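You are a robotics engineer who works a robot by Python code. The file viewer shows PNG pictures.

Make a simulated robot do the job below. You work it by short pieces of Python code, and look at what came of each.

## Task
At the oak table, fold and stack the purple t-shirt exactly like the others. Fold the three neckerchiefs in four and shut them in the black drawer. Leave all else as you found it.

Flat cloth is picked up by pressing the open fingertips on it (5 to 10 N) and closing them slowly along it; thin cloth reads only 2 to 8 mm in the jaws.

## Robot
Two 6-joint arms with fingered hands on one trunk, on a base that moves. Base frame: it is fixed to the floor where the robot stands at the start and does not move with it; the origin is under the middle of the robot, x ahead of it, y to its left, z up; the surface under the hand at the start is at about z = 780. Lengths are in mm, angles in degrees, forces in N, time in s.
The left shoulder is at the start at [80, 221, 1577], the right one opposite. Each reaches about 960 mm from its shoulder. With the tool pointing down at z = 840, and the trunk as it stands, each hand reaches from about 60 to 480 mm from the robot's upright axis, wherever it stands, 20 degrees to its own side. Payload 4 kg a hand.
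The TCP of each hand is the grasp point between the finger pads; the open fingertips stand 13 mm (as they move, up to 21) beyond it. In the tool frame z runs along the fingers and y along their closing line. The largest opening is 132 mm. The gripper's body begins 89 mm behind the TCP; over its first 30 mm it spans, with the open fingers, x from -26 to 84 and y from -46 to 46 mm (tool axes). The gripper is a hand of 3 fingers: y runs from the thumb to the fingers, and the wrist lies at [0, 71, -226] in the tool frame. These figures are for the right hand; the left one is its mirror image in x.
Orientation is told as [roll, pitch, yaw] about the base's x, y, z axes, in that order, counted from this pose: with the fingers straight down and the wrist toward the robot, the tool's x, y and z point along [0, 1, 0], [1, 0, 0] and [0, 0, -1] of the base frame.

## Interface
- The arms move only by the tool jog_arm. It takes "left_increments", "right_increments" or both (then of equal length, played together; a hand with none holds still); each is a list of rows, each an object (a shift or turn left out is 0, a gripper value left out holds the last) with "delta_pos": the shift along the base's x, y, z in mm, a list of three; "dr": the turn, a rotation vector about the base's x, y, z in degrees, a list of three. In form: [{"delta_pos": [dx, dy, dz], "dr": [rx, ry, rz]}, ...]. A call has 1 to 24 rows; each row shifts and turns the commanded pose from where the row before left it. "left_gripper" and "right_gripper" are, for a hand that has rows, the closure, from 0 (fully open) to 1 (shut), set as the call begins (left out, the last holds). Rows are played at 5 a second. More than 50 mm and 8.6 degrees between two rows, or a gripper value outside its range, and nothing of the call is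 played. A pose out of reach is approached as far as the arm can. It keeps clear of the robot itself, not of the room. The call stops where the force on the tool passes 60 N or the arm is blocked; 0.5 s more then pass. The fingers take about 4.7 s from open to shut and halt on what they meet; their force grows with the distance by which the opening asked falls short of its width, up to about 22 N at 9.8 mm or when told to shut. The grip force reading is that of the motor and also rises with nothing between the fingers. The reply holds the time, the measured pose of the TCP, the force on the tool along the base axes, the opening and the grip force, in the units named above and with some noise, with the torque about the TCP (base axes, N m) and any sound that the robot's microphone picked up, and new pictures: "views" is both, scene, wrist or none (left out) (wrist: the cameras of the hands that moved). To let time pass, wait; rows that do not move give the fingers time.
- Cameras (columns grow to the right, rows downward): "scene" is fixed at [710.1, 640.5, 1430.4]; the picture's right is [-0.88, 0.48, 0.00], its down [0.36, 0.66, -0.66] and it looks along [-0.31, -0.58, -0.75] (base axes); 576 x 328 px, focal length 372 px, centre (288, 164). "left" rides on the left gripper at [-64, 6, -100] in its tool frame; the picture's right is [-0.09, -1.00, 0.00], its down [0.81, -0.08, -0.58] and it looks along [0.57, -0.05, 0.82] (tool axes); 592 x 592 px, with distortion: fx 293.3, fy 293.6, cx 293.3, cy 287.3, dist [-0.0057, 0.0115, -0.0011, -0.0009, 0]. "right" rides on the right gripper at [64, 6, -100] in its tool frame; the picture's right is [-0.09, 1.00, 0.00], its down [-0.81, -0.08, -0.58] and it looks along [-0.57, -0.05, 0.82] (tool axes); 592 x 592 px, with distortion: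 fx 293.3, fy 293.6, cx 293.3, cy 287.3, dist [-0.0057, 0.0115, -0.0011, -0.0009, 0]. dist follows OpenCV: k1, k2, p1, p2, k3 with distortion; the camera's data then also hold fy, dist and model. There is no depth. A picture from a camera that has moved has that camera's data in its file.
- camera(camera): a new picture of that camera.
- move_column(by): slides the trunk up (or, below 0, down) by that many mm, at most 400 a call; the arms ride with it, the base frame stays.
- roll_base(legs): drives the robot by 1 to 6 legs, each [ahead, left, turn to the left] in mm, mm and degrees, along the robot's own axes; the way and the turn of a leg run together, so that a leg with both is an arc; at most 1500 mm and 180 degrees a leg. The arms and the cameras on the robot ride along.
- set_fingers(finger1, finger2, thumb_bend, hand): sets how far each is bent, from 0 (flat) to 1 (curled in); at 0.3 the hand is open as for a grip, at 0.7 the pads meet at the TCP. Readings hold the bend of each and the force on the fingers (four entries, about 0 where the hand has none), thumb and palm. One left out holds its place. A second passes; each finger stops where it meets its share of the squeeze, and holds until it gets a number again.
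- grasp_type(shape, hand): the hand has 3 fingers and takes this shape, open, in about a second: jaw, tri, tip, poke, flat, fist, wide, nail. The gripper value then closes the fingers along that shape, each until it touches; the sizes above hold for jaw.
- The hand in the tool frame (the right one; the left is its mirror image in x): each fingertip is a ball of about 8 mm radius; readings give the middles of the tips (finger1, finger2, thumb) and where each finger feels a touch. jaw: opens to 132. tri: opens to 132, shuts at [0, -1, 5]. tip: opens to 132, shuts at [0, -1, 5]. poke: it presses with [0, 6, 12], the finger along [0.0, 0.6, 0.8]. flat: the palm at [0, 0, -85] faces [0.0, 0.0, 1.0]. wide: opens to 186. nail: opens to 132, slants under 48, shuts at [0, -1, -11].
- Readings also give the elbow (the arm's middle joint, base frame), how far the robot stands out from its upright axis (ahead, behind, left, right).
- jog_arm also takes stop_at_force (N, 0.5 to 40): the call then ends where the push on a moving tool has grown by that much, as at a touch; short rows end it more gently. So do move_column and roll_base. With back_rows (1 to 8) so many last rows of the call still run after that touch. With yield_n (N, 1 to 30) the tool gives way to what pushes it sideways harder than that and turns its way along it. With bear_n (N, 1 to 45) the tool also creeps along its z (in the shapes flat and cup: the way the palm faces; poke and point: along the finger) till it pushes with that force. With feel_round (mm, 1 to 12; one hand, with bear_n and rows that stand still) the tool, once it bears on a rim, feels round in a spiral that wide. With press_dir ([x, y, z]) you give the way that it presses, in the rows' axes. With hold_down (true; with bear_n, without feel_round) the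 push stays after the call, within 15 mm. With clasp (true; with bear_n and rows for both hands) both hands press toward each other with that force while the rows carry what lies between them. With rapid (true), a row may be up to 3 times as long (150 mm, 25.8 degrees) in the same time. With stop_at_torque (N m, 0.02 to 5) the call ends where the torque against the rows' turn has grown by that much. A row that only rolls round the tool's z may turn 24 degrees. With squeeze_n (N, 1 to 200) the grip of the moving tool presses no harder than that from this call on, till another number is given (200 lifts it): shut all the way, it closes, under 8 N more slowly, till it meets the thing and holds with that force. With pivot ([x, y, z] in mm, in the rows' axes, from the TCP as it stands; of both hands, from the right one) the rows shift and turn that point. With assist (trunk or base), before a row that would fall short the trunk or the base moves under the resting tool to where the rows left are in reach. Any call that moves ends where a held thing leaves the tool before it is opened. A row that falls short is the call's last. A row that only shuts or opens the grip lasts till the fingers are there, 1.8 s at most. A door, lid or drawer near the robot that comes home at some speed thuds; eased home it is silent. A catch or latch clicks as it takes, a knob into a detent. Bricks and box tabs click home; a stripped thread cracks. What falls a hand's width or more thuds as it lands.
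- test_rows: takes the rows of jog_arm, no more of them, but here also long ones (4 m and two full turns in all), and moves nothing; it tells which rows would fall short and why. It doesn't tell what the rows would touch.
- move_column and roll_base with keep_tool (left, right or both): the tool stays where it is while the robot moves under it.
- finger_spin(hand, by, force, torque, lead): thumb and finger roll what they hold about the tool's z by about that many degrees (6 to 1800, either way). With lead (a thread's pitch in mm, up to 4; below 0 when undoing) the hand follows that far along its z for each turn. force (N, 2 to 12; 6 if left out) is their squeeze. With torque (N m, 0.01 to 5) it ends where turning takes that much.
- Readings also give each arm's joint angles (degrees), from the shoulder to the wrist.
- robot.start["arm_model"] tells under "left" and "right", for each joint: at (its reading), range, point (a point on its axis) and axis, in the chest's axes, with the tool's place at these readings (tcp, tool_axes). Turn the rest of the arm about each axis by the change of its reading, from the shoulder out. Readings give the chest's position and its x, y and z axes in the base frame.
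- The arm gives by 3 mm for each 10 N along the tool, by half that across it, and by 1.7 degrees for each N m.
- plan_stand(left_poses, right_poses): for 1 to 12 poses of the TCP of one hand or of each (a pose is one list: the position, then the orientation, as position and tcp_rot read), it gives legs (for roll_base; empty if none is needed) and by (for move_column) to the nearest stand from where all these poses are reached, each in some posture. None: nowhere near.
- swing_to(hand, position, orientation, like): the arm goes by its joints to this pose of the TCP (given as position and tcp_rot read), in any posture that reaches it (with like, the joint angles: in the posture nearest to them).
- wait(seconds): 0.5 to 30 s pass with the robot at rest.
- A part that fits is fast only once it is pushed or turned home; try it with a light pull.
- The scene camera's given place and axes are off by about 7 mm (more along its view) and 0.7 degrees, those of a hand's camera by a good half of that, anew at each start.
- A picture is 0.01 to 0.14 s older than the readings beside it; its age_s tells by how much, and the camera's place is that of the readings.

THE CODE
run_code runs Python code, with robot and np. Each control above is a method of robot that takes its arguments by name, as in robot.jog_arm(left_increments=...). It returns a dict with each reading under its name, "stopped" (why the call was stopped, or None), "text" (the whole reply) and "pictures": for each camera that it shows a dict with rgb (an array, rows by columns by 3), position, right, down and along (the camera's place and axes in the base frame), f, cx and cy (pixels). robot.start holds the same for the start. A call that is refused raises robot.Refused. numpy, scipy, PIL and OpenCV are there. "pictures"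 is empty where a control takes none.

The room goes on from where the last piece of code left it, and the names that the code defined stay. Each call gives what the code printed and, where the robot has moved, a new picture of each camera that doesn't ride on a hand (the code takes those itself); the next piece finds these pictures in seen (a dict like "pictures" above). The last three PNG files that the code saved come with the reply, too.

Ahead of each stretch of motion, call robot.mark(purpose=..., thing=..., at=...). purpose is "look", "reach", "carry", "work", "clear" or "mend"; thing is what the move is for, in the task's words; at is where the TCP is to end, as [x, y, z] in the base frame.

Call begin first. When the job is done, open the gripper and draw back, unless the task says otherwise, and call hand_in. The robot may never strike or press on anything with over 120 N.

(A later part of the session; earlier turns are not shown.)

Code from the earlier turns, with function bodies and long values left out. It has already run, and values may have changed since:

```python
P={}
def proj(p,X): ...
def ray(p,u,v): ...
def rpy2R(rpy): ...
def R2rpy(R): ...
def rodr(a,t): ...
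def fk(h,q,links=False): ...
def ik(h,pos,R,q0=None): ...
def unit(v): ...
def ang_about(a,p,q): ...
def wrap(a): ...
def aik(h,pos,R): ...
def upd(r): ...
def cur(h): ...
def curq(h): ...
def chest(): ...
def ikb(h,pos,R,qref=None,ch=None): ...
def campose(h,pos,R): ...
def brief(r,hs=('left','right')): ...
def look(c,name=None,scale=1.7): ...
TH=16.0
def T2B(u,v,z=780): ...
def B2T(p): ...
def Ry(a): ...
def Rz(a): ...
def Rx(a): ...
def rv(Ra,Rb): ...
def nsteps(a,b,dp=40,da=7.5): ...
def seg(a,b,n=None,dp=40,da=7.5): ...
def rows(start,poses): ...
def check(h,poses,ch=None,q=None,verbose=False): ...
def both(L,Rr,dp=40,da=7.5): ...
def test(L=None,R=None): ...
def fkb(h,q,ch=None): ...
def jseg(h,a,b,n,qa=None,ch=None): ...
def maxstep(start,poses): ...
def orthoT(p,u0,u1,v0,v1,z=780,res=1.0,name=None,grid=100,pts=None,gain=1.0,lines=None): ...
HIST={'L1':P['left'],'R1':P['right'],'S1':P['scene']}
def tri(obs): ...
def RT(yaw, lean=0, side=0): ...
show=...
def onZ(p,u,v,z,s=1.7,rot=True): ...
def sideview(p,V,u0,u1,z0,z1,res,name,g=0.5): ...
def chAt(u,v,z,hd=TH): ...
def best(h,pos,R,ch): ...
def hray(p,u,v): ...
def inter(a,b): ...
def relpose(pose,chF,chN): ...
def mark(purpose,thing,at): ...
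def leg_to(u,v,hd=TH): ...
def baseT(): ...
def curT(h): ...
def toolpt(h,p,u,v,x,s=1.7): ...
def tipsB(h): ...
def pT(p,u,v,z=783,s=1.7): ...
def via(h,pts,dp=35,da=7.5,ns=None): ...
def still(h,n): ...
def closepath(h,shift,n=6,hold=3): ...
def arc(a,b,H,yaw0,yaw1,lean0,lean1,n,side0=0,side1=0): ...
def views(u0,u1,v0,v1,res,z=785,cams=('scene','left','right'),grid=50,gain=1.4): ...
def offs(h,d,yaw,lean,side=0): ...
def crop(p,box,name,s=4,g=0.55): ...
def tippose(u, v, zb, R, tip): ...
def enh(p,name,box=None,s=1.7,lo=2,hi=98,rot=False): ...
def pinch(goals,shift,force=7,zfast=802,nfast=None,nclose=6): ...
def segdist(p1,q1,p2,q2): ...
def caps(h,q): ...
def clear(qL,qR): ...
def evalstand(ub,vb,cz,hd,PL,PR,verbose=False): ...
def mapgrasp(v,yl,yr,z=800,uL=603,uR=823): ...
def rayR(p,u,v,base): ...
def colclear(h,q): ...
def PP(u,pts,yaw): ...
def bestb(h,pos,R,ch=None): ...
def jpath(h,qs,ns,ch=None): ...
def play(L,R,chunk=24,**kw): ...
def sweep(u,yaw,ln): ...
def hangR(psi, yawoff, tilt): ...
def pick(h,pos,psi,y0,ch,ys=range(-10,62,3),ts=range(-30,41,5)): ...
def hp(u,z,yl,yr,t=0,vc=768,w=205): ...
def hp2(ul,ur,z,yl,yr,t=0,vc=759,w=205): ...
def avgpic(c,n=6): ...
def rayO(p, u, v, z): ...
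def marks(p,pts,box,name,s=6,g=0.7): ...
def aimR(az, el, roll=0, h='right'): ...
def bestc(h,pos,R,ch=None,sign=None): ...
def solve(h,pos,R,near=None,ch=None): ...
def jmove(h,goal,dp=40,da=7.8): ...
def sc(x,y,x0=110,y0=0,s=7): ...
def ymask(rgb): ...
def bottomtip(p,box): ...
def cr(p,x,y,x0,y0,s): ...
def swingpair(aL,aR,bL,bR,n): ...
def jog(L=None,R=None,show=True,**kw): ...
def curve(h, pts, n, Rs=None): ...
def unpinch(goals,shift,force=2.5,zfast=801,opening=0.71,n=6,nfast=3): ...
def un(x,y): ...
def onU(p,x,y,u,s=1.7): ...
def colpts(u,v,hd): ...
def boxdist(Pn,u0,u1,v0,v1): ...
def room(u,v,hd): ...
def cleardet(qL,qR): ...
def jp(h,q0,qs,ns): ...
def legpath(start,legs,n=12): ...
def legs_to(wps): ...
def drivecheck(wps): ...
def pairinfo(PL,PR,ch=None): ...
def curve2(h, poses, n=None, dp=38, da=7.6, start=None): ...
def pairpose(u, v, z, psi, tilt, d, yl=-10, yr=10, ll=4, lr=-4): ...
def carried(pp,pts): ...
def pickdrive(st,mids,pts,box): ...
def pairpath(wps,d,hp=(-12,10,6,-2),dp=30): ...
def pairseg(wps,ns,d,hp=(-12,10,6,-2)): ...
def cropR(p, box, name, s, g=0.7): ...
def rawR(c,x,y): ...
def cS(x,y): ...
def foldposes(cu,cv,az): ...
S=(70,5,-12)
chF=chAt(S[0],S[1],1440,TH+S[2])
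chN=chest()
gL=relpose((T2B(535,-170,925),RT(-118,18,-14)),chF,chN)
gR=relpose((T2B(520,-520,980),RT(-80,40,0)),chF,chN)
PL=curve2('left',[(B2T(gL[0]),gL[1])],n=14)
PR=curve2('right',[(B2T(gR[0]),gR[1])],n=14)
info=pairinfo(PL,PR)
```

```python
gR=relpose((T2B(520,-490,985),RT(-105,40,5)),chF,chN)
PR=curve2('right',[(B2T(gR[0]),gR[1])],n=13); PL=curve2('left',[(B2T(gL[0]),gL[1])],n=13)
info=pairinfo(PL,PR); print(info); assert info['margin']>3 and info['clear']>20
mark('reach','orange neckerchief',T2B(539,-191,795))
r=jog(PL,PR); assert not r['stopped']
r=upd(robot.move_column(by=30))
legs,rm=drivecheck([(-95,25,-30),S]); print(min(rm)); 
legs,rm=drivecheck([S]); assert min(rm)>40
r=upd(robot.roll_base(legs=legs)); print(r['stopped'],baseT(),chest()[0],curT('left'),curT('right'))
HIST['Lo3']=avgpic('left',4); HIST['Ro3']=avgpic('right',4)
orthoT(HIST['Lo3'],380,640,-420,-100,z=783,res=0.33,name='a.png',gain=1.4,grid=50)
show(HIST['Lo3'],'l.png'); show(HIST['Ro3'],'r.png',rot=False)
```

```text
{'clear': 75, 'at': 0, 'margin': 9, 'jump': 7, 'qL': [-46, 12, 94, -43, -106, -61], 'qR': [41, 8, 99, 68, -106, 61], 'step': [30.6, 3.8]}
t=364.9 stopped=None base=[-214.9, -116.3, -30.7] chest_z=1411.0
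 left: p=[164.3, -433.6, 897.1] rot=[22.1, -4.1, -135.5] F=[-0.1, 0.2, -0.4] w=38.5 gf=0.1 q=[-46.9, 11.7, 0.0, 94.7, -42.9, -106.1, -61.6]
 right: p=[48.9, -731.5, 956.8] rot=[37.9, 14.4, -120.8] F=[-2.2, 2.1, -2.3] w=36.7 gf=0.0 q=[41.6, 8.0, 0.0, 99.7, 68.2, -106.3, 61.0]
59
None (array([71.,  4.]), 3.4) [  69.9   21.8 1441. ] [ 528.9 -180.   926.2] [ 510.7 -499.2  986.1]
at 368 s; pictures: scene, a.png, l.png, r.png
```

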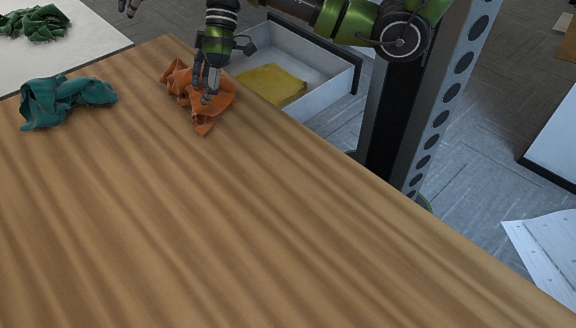

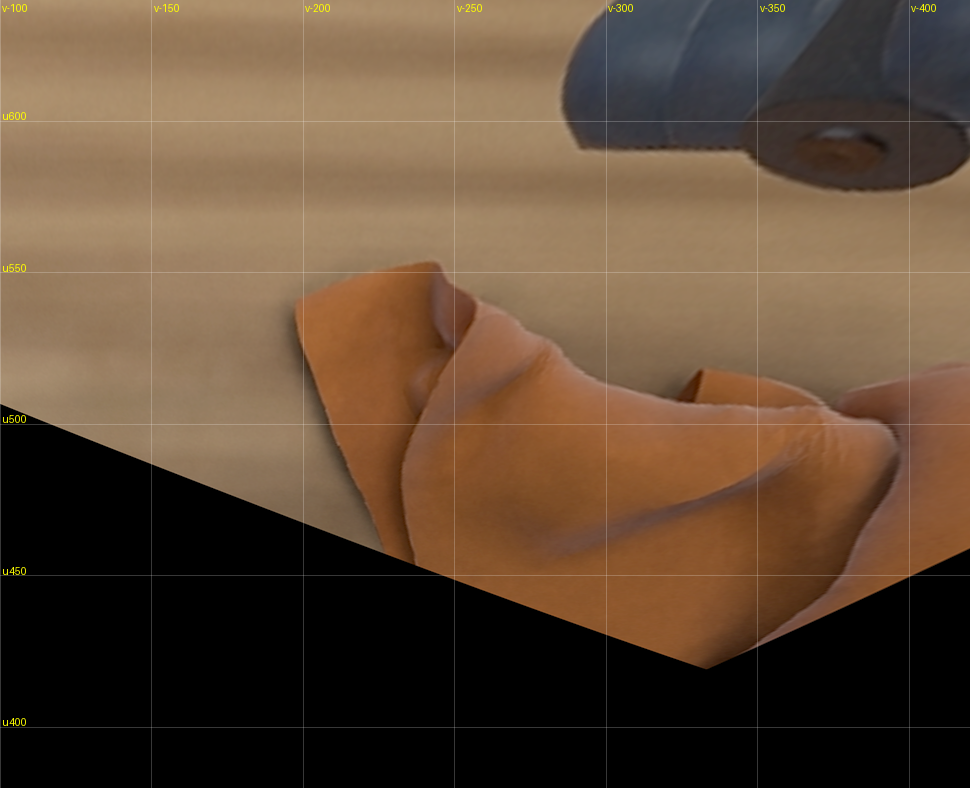

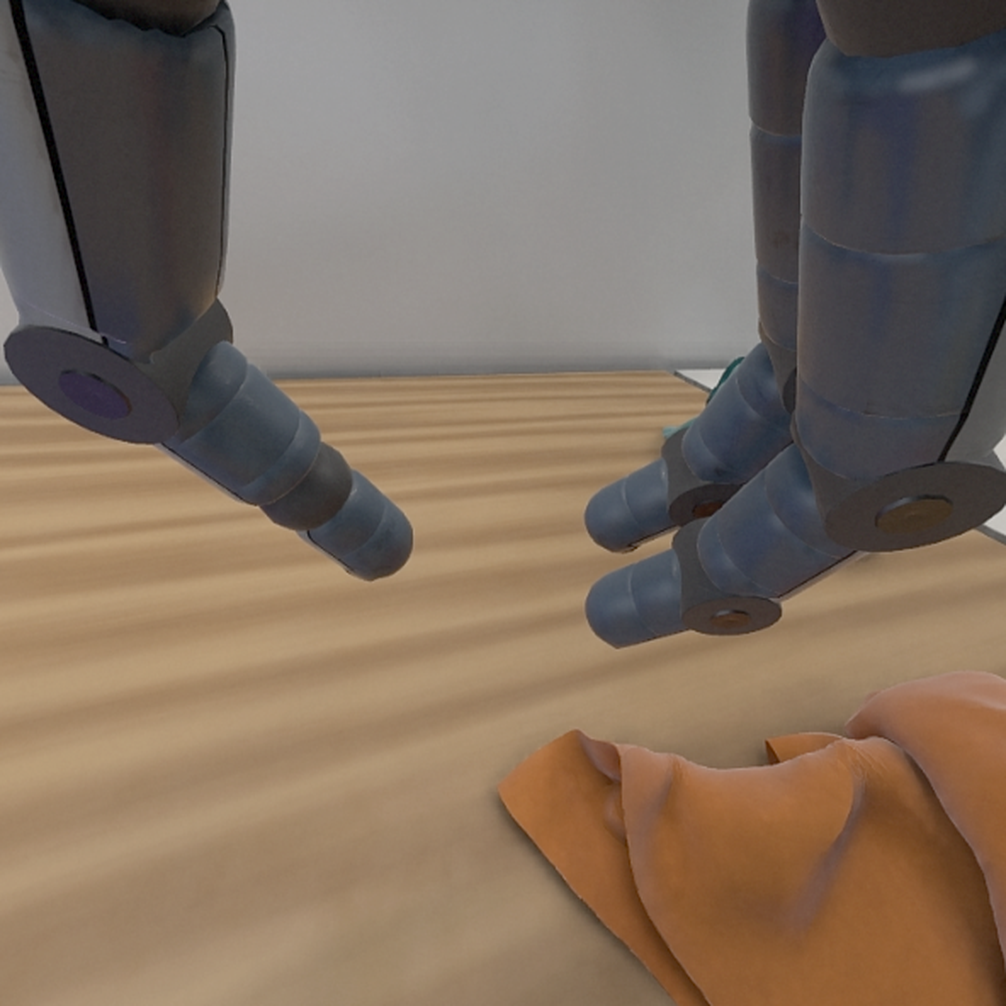

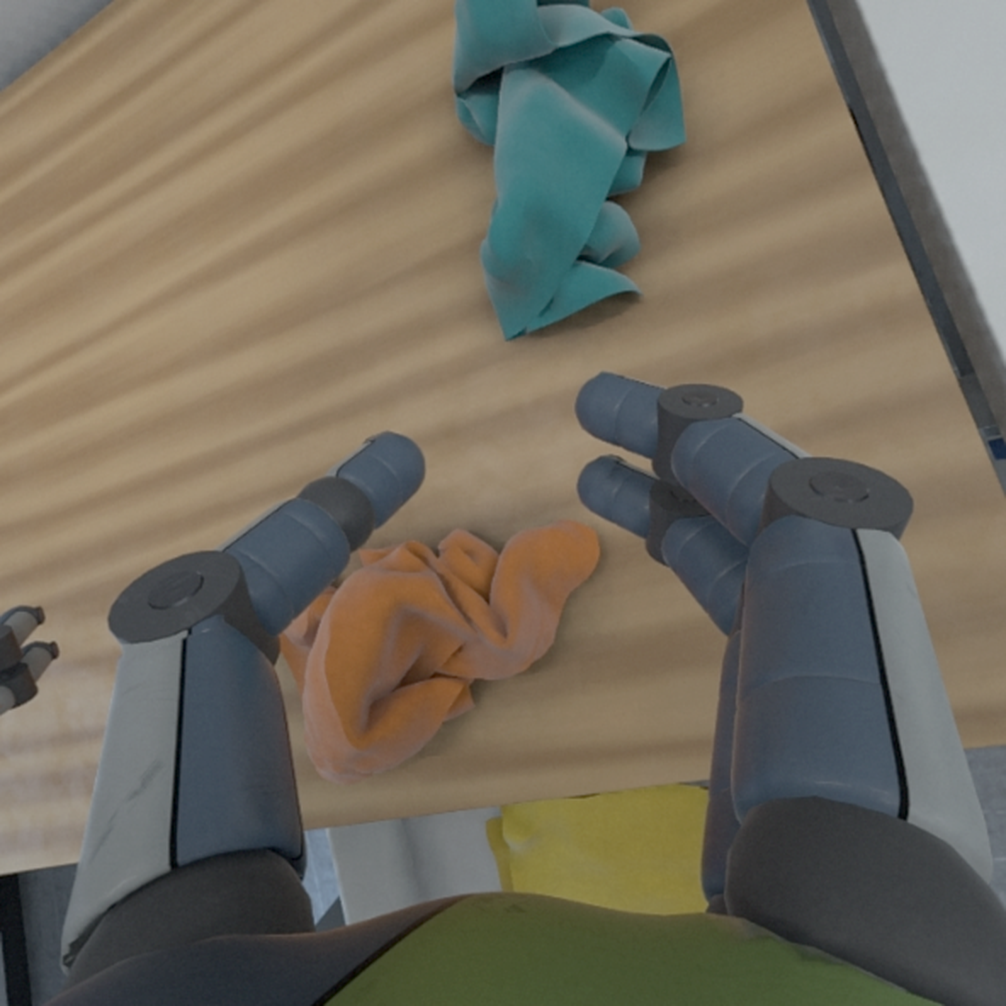

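```python
Rg=RT(-114,0,0)
PL=via('left',[(T2B(540,-188,830),Rg),(T2B(538,-193,799),Rg)],ns=[5,3])
print(check('left',PL))
r=jog(PL,None,show=False); assert not r['stopped']
r=jog(still('left',4),None,bear_n=5,press_dir=[0,0,-1])
mark('work','orange neckerchief',T2B(573,-138,795))
T,R=cur('left'); D=T2B(35,55,0)
r=jog([(T+D*t,R) for t in (0.1,0.3,0.55,0.8,1.0)],None,bear_n=5,press_dir=[0,0,-1])
T,R=cur('left')
r=jog(seg((T,R),(T+np.array([0,0,30.])-D*0.3,R),3),None)
print(curT('left'))
p=avgpic('left',3); orthoT(p,440,660,-320,-60,z=782,res=0.27,name='a.png',gain=1.4,grid=50); show(p,'l.png')
```

```text
(np.float64(8.3), np.float64(10.8), array([-43.,  32.,  44., -34., -98., -57.]))
t=372.2 stopped=None base=[66.7, 23.5, 3.4] chest_z=1441.0
 left: p=[569.8, -36.5, 794.9] rot=[0.0, -0.1, -98.0] F=[-0.1, 0.5, 1.7] w=38.5 gf=0.0 q=[-42.9, 31.5, 0.0, 44.5, -33.5, -98.0, -56.4]
t=373.8 stopped=None base=[66.7, 23.5, 3.4] chest_z=1441.0
 left: p=[587.8, 24.5, 794.4] rot=[0.0, -0.4, -98.0] F=[-0.5, -1.8, 4.1] w=39.2 gf=0.0 q=[-36.4, 26.3, 0.0, 53.1, -35.6, -97.1, -63.6]
t=375.0 stopped=None base=[66.7, 23.5, 3.4] chest_z=1441.0
 left: p=[581.7, 7.4, 822.6] rot=[0.1, -0.1, -98.0] F=[0.4, 0.5, 0.0] w=38.9 gf=0.1 q=[-38.4, 25.8, 0.0, 58.8, -35.8, -102.5, -65.0]
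[ 561.2 -153.2  822.6]
at 375 s; pictures: scene, a.png, l.png
```

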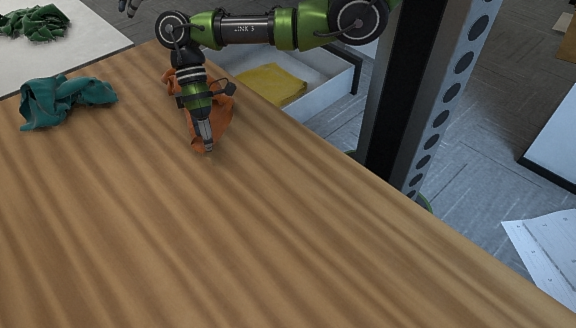

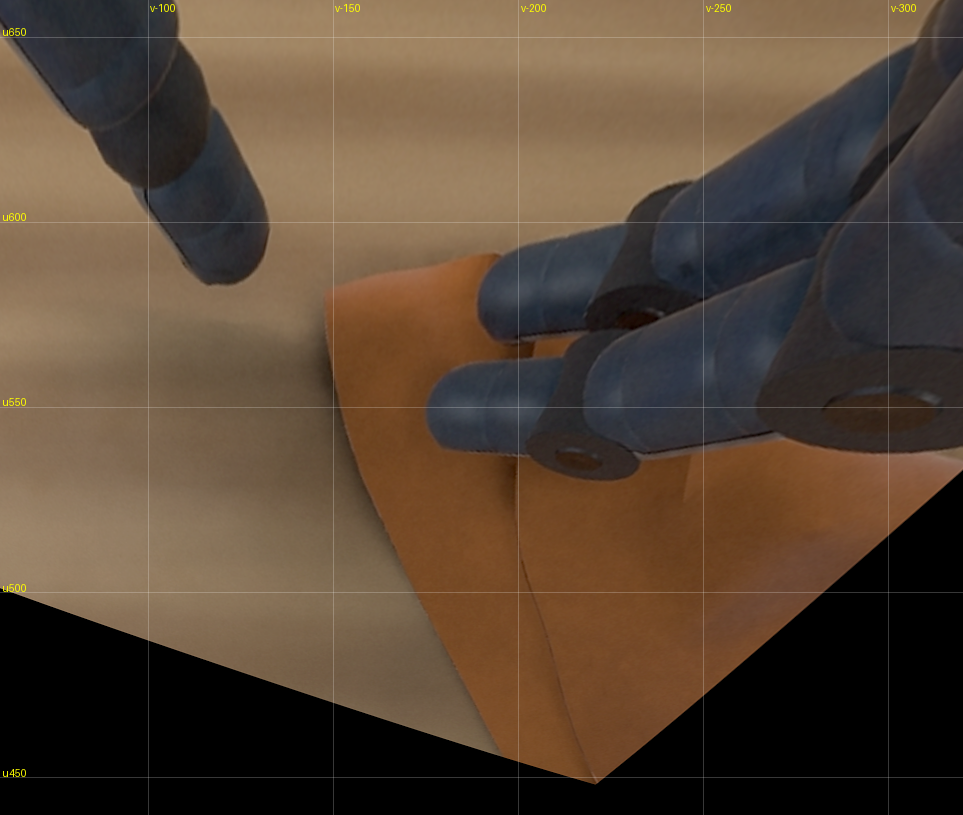

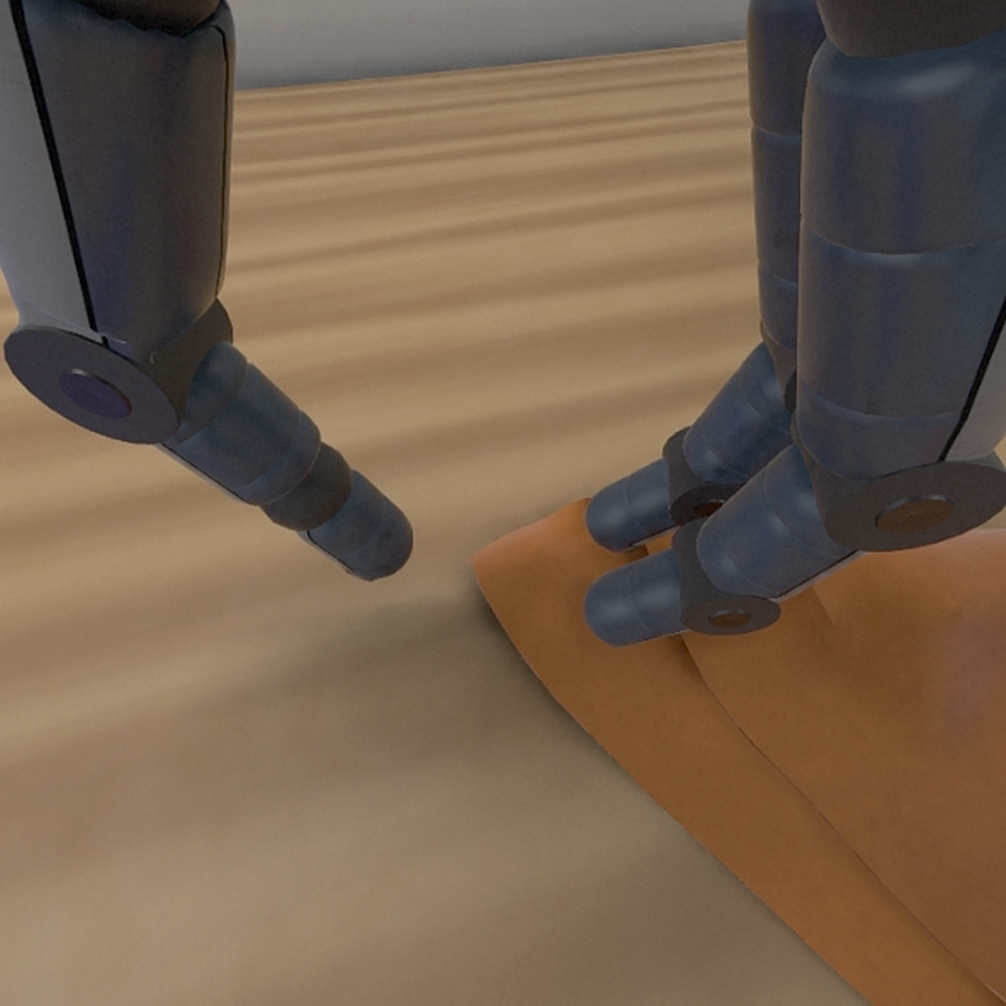

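```python
Rg=RT(-88,0,0)
PL=via('left',[(T2B(566,-155,804),Rg),(T2B(569,-180,801.5),Rg)],ns=[4,3])
print(check('left',PL)); assert check('left',PL)[0]>1
mark('reach','orange neckerchief',T2B(569,-197,795))
r=jog(PL,None,left_gripper=0.74,show=True); assert not r['stopped']
p=avgpic('left',3); show(p,'l.png')
```

```text
(np.float64(8.7), np.float64(7.8), array([-37.,  44.,  23., -24., -99., -35.]))
t=377.1 stopped=None base=[66.7, 23.5, 3.4] chest_z=1441.0
 left: p=[597.6, -16.3, 800.5] rot=[0.0, 0.2, -72.1] F=[0.5, 0.5, 0.1] w=32.8 gf=0.0 q=[-37.5, 43.3, 0.0, 24.0, -23.7, -100.0, -35.0]
at 377 s; pictures: scene, l.png
```

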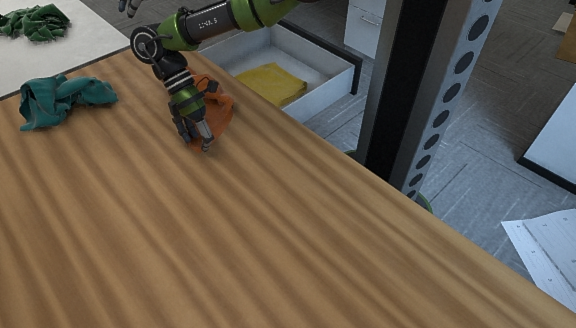

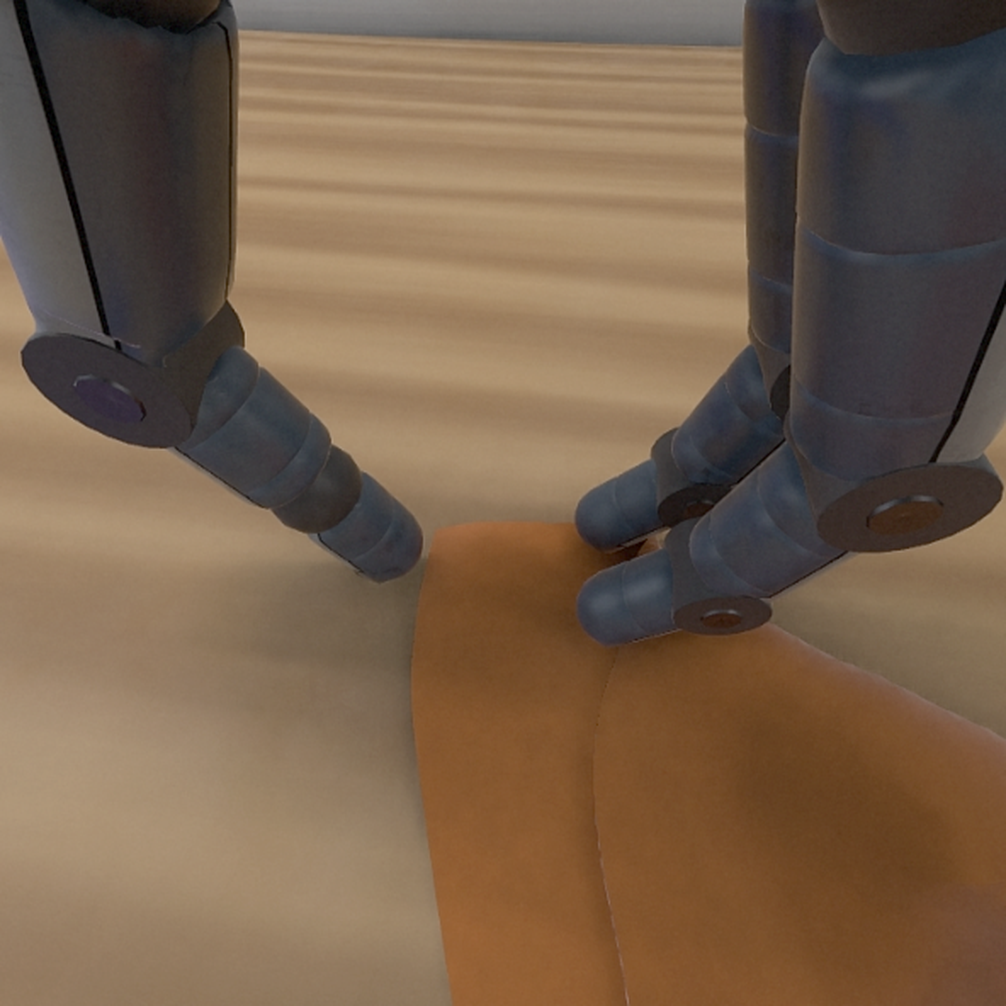

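```python
r=jog(still('left',6),None,bear_n=8,press_dir=[0,0,-1])
print(r['left_finger forces'])
r=jog(closepath('left',-17,6,3),None,bear_n=8,press_dir=[0,0,-1],left_gripper=1)
p=avgpic('left',3); show(p,'l.png')
```

```text
t=378.4 stopped=None base=[66.7, 23.5, 3.4] chest_z=1441.1
 left: p=[598.2, -17.0, 794.5] rot=[0.1, 0.0, -72.1] F=[0.2, 0.0, 5.2] w=33.1 gf=0.1 q=[-37.5, 47.6, 0.0, 14.3, -23.4, -94.8, -32.7]
!! left hand out of reach, approached as far as the arm can row 3 (row 3: the arm is stretched; short by 0.0 mm and 0.0 degrees)
[0.0, 0.0, 0.1, 0.1, 1.9, 0.0]
t=380.8 stopped=None base=[66.7, 23.5, 3.4] chest_z=1440.9
 left: p=[592.1, -0.3, 794.7] rot=[0.1, 0.1, -72.1] F=[0.4, 0.8, 6.9] w=0.0 gf=22.0 q=[-36.5, 38.2, 0.0, 32.5, -24.5, -102.7, -37.2]
at 381 s; pictures: scene, l.png
```

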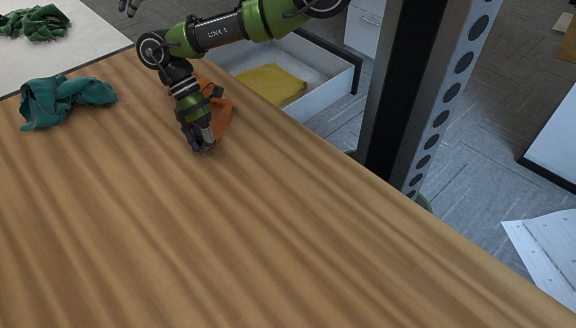

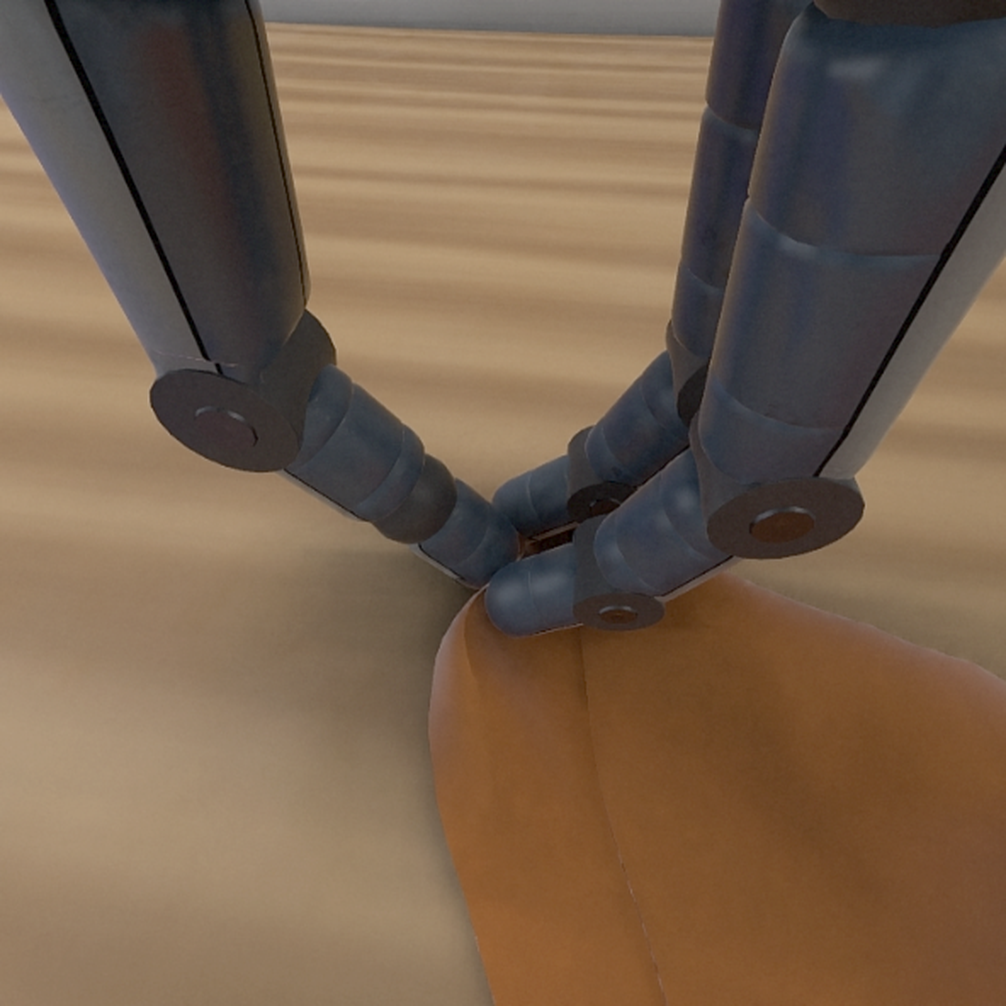

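```python
mark('work','orange neckerchief',T2B(650,0,1380))
a=curT('left')
PL=curve2('left',[(a+[0,4,15],RT(-90,0,0)),(a+[5,25,90],RT(-105,10,-8))],n=6)
print(check('left',PL))
r=jog(PL,None)
p=avgpic('left',3); show(p,'l.png'); crop(avgpic('scene',3),(140,40,290,190),'s.png',6,0.75)
```

```text
(np.float64(4.7), np.float64(11.4), array([ -36.,   18.,   81.,  -36., -108.,  -60.]))
t=382.7 stopped=None base=[66.7, 23.5, 3.4] chest_z=1441.0
 left: p=[588.7, 26.2, 882.6] rot=[11.5, -5.1, -88.6] F=[-0.2, -0.3, -0.3] w=0.0 gf=22.0 q=[-36.7, 17.3, 0.0, 81.6, -36.1, -109.0, -59.4]
at 383 s; pictures: scene, l.png, s.png
```

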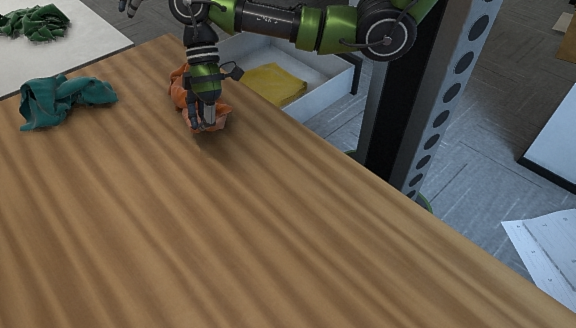

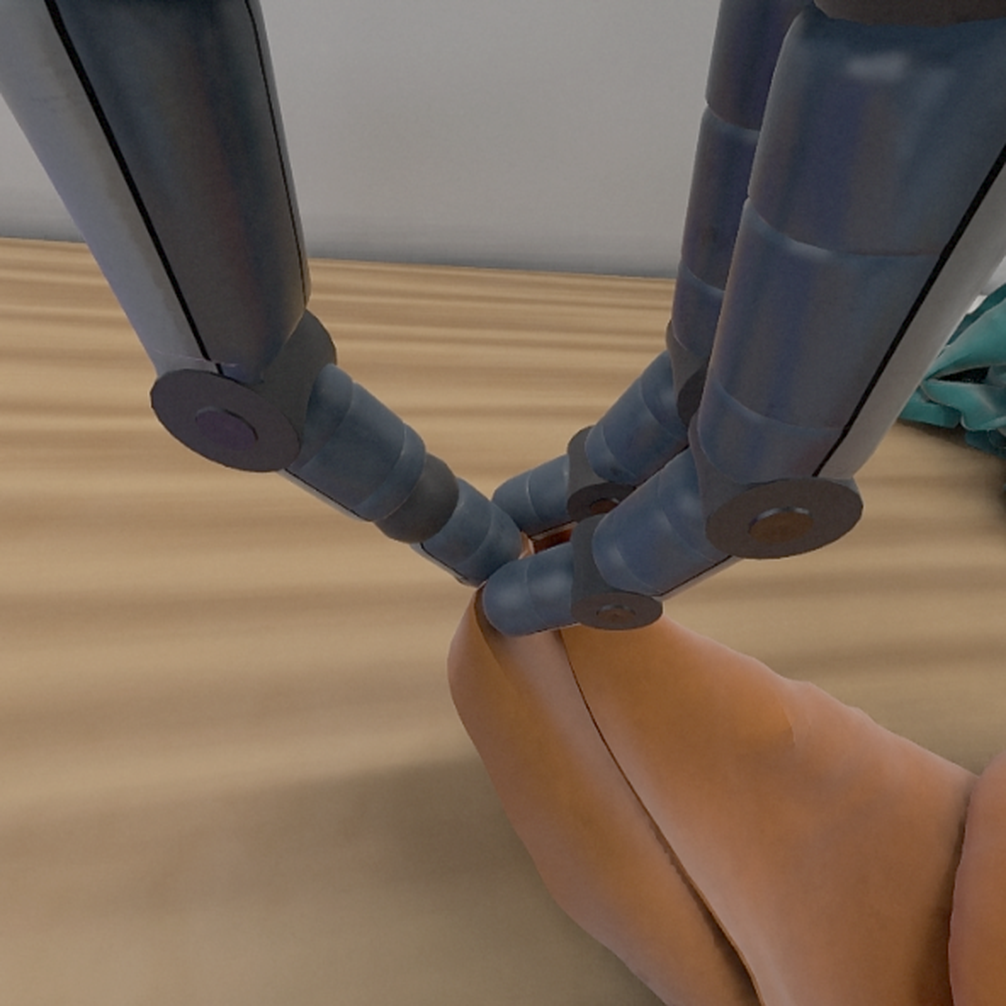

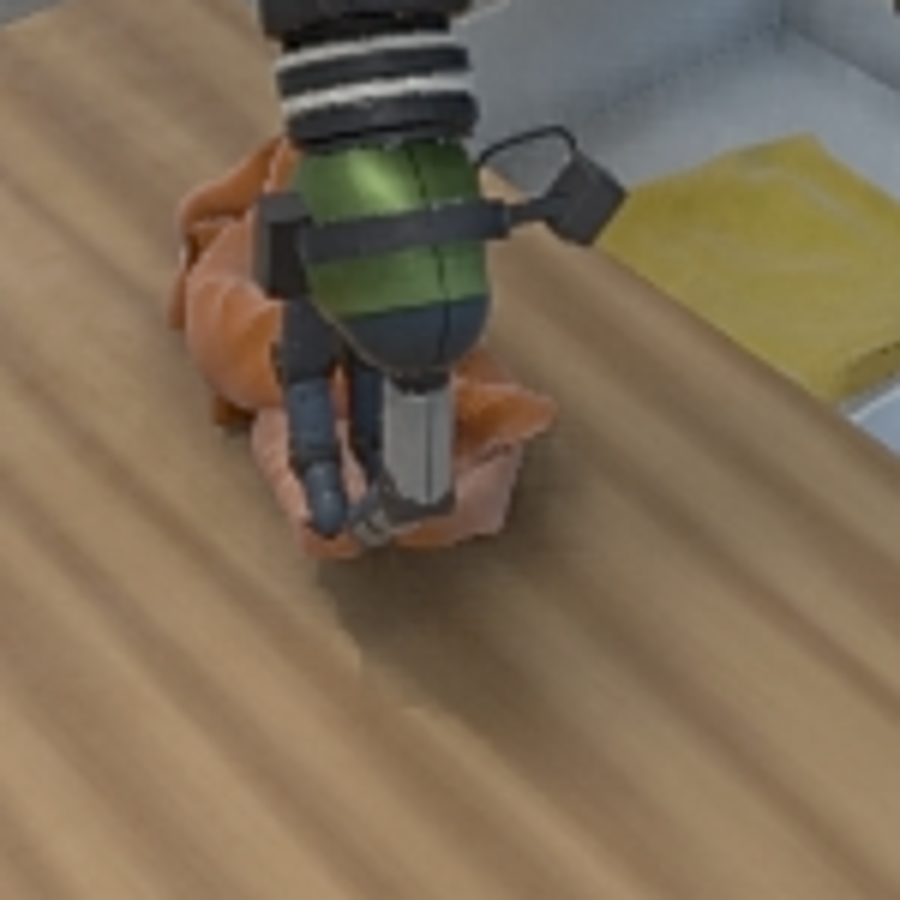

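```python
def BR(x,y,z,R):
    (u,v),hd=baseT(); Z=Rz(hd-TH); return (Z@np.array([x,y,0.])+[u,v,z],Z@R)
cz=chest()[0][2]
gl=BR(625,145,cz-55,RT(-95,52,15)); gm=BR(590,60,1120,RT(-105,42,0))
gr=BR(530,-70,1065,aimR(58,5,180))
print(solve('left',T2B(*gl[0]),gl[1]),solve('right',T2B(*gr[0]),gr[1]))
PL=curve2('left',[gm,gl],n=22)
PR=[cur('right')]*6+curve2('right',[gr],n=16)
print(pairinfo(PL,PR))
```

```text
(array([ -25.27208058,   40.31879434,  123.10720144,  -70.92576251,
        -99.43533134, -114.42380399]), np.float64(15.56466866110992)) (array([  10.40509269,    3.05034217,   95.95339427,   88.94248389,
       -109.09142707,   11.46840842]), np.float64(5.908572931340501))
{'clear': 130, 'at': 15, 'margin': 6, 'jump': 4, 'qL': [-25, 40, 123, -71, -99, -114], 'qR': [10, 3, 96, 89, -109, 11], 'step': [24.9, 4.4]}
at 383 s; pictures: none, as the robot has not moved
```

```python
mark('work','orange neckerchief',PL[-1][0])
r=jog(PL,PR,right_gripper=0.69)
print(curT('left'),curT('right'))
for c in ('left','right','scene'): P[c]=avgpic(c,4); show(P[c],c[0]+'.png',rot=(c=='left'))
```

```text
t=387.7 stopped=None base=[66.7, 23.5, 3.4] chest_z=1441.0
 left: p=[682.8, 204.9, 1385.8] rot=[51.1, 18.7, -90.2] F=[-1.4, -0.7, -0.9] w=0.0 gf=21.6 q=[-25.7, 40.2, 0.0, 124.1, -71.0, -99.6, -115.0]
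 right: p=[600.0, -15.0, 1065.3] rot=[85.2, -0.1, -28.9] F=[-1.6, -2.8, -3.3] w=39.6 gf=0.1 q=[10.7, 2.2, 0.0, 97.1, 89.2, -109.1, 11.5]
[ 712.8    8.8 1385.8] [ 572.6 -179.8 1065.3]
at 391 s; pictures: scene, l.png, r.png, s.png
```

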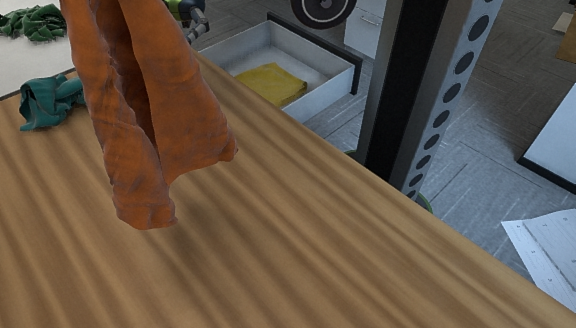

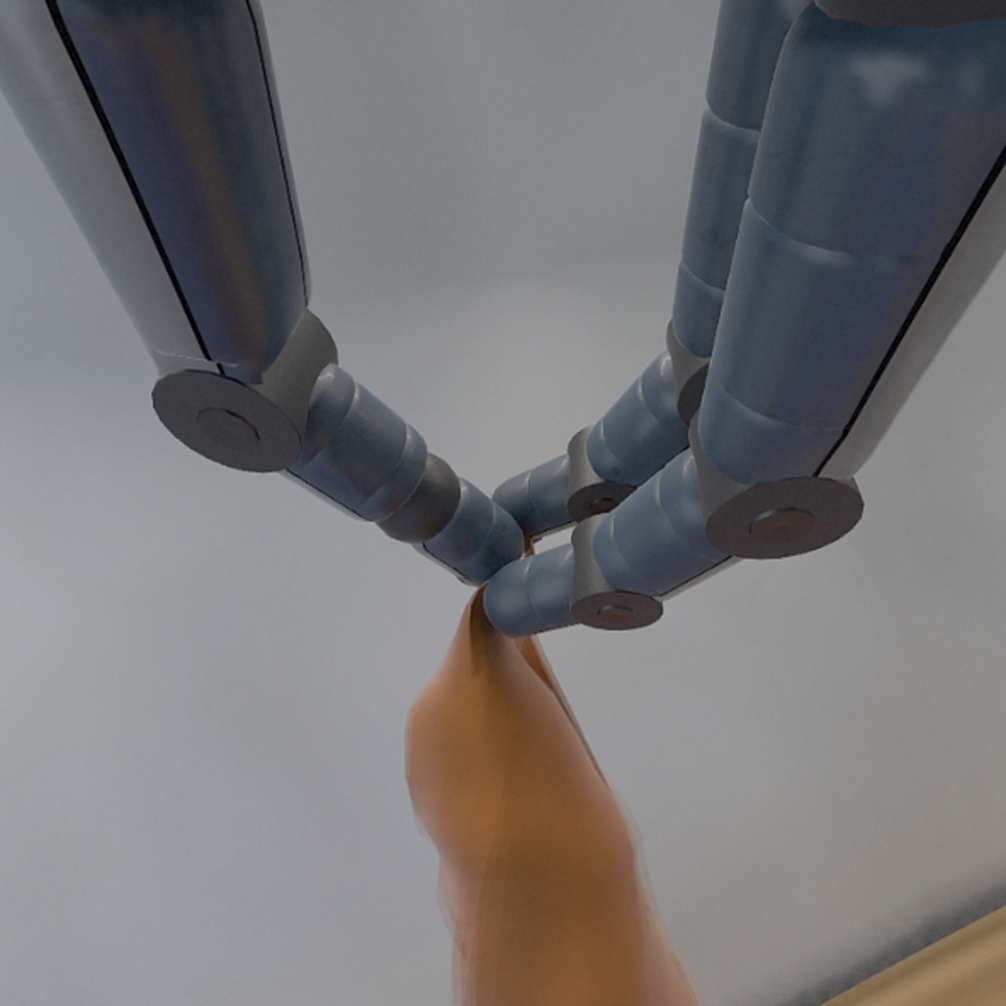

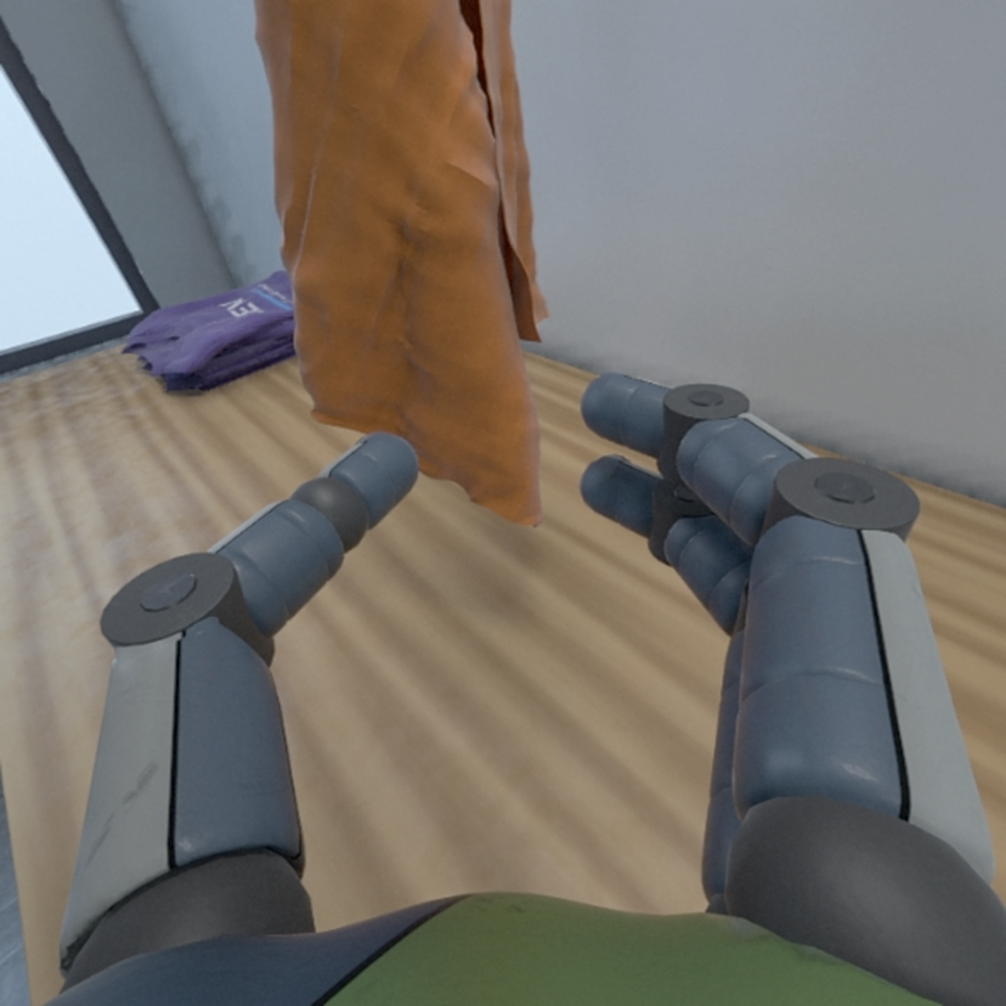

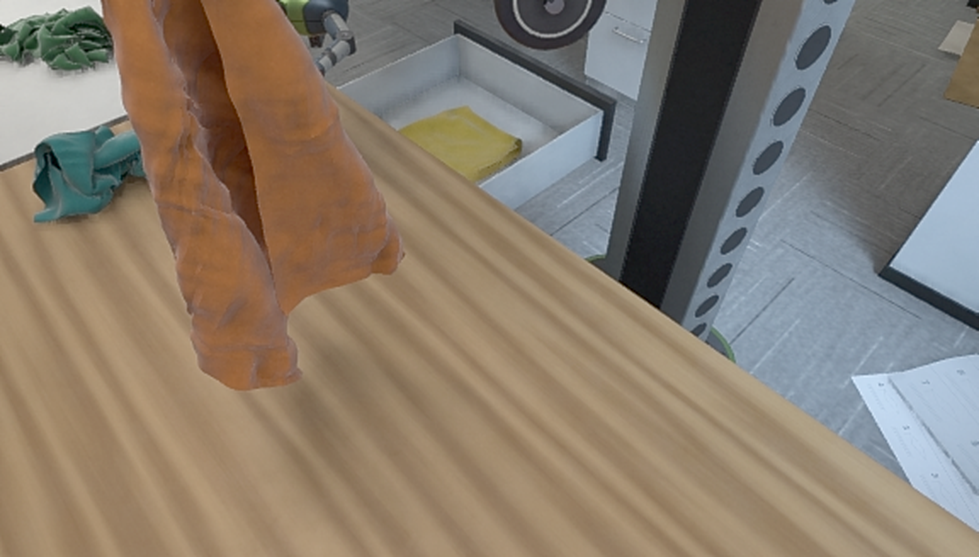

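```python
pr_=avgpic('right',8); ps_=avgpic('scene',8); HIST['oR1']=pr_; HIST['oS1']=ps_
crop(pr_,(130,0,370,330),'a.png',3,0.65)
crop(ps_,(50,0,270,250),'b.png',4,0.65)
for z in (1000,950,900,850): print(z,np.round(proj(ps_,T2B(713,9,z))),np.round(proj(pr_,T2B(713,9,z))))
```

```text
1000 [171. 155.] [267. 200.]
950 [178. 175.] [273. 237.]
900 [184. 193.] [278. 269.]
850 [190. 209.] [282. 296.]
at 391 s; pictures: a.png, b.png
```

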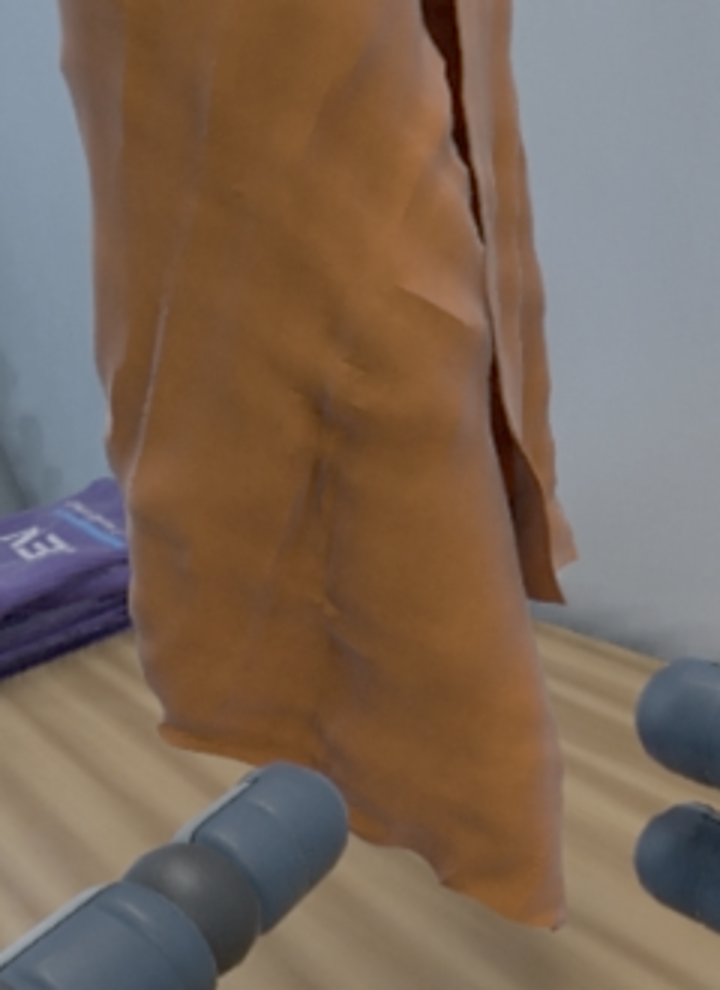

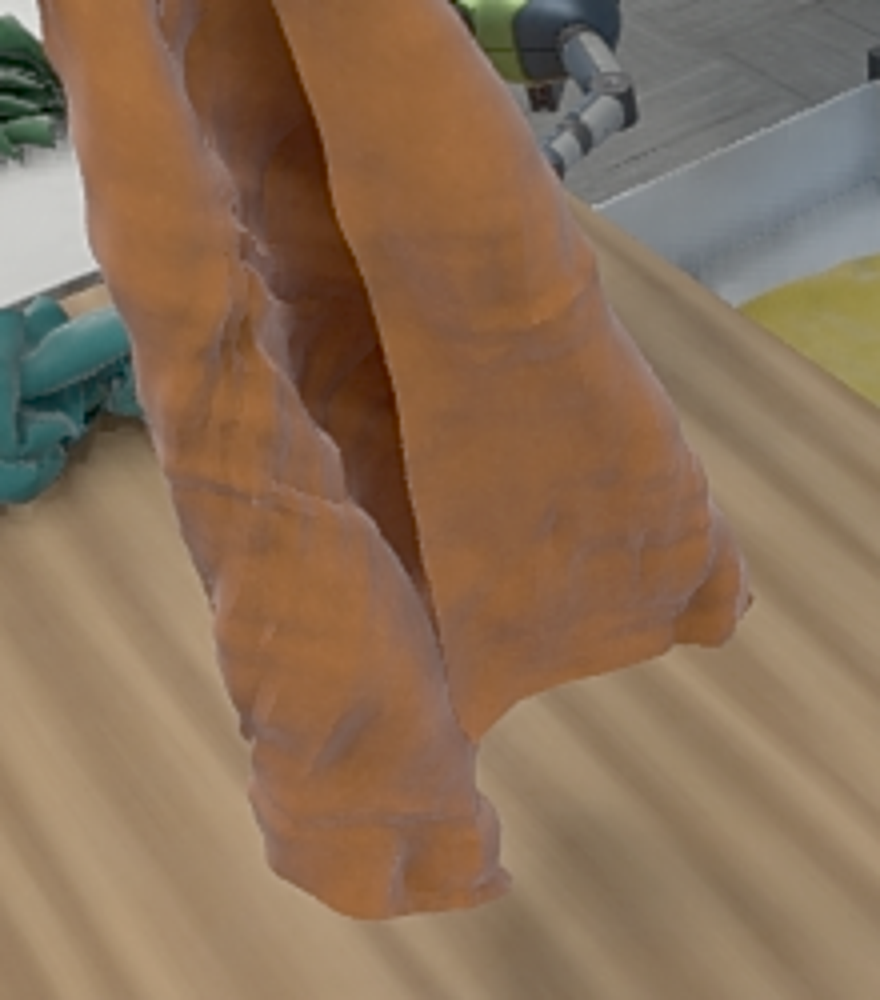

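```python
def onsphere(p,x,y,C,rad):
    d=ray(p,x,y); o=p['position']-C; b=d@o; disc=b*b-(o@o-rad*rad)
    return [] if disc<0 else [np.round(B2T(p['position']+t*d)) for t in (-b-np.sqrt(disc),-b+np.sqrt(disc)) if t>0]
def cpx(box,s,x,y): return box[0]+(x+.5)/s-.5,box[1]+(y+.5)/s-.5
bR=(130,0);bS=(50,0); TL=cur('left')[0]
print('cam',B2T(pr_['position']))
def alongray(p,x,y,ts,other=None):
    d=ray(p,x,y)
    for t in ts:
        X=p['position']+t*d; print('  ',t,np.round(B2T(X)),'dist',round(np.linalg.norm(X-TL)),'' if other is None else np.round(other(X)))
toS=lambda X:(proj(ps_,X)-bS+.5)*4
toR=lambda X:(proj(pr_,X)-bR+.5)*3
print('E1 corner'); alongray(pr_,*cpx(bR,3,563,602),(270,300,330,360,390),toS)
print('behind'); alongray(pr_,*cpx(bR,3,577,557),(330,360,390,420),toS)
print('lowest'); alongray(pr_,*cpx(bR,3,555,927),(300,340,380,420),toS)
print('leftlow'); alongray(pr_,*cpx(bR,3,162,735),(300,330,360,390),toS)
print('E2 corner (scene)'); alongray(ps_,*cpx(bS,4,470,745),(540,570,600,630),toR)
```

```text
cam [ 510.7145566  -251.30722568 1137.7       ]
E1 corner
   270 [ 694.  -86. 1029.] dist 369 [380. 430.]
   300 [ 715.  -67. 1017.] dist 376 [368. 497.]
   330 [ 735.  -49. 1005.] dist 386 [355. 566.]
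   360 [755. -30. 993.] dist 397 [342. 637.]
   390 [776. -12. 981.] dist 410 [328. 710.]
behind
   330 [ 743.  -49. 1019.] dist 373 [326. 551.]
   360 [ 764.  -31. 1008.] dist 383 [309. 622.]
   390 [785. -12. 997.] dist 396 [291. 696.]
   420 [806.   6. 987.] dist 410 [273. 772.]
lowest
   300 [ 665. -102.  928.] dist 473 [477. 550.]
   340 [686. -82. 901.] dist 494 [477. 633.]
   380 [707. -62. 873.] dist 518 [477. 716.]
   420 [727. -42. 845.] dist 544 [477. 799.]
leftlow
   300 [ 599.    0. 1000.] dist 402 [701. 474.]
   330 [607.  25. 986.] dist 414 [726. 536.]
   360 [616.  51. 972.] dist 427 [751. 599.]
   390 [625.  76. 959.] dist 441 [776. 664.]
E2 corner (scene)
   540 [ 757.   79. 1025.] dist 371 [376. 476.]
   570 [ 751.   60. 1002.] dist 389 [402. 539.]
   600 [746.  41. 980.] dist 409 [428. 603.]
   630 [740.  22. 957.] dist 430 [454. 666.]
at 391 s; pictures: none, as the robot has not moved
```

```python
g=((700,-135,1018),aimR(62,4,180))
PR=curve2('right',[g],n=6); print(check('right',PR))
mark('reach','orange neckerchief',T2B(745,-40,1012))
r=jog(None,PR)
pr2=avgpic('right',6); HIST['oR2']=pr2; show(pr2,'r.png',rot=False)
```

```text
(np.float64(1.4), np.float64(16.9), array([   1.,   38.,   36.,   79., -114.,  -17.]))
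t=392.5 stopped=None base=[66.7, 23.5, 3.4] chest_z=1441.0
 right: p=[710.5, 63.1, 1017.6] rot=[85.9, -0.2, -11.6] F=[-0.4, -3.8, -2.9] w=39.6 gf=0.1 q=[0.9, 36.7, 0.0, 38.0, 79.1, -114.2, -16.1]
at 392 s; pictures: scene, r.png
```

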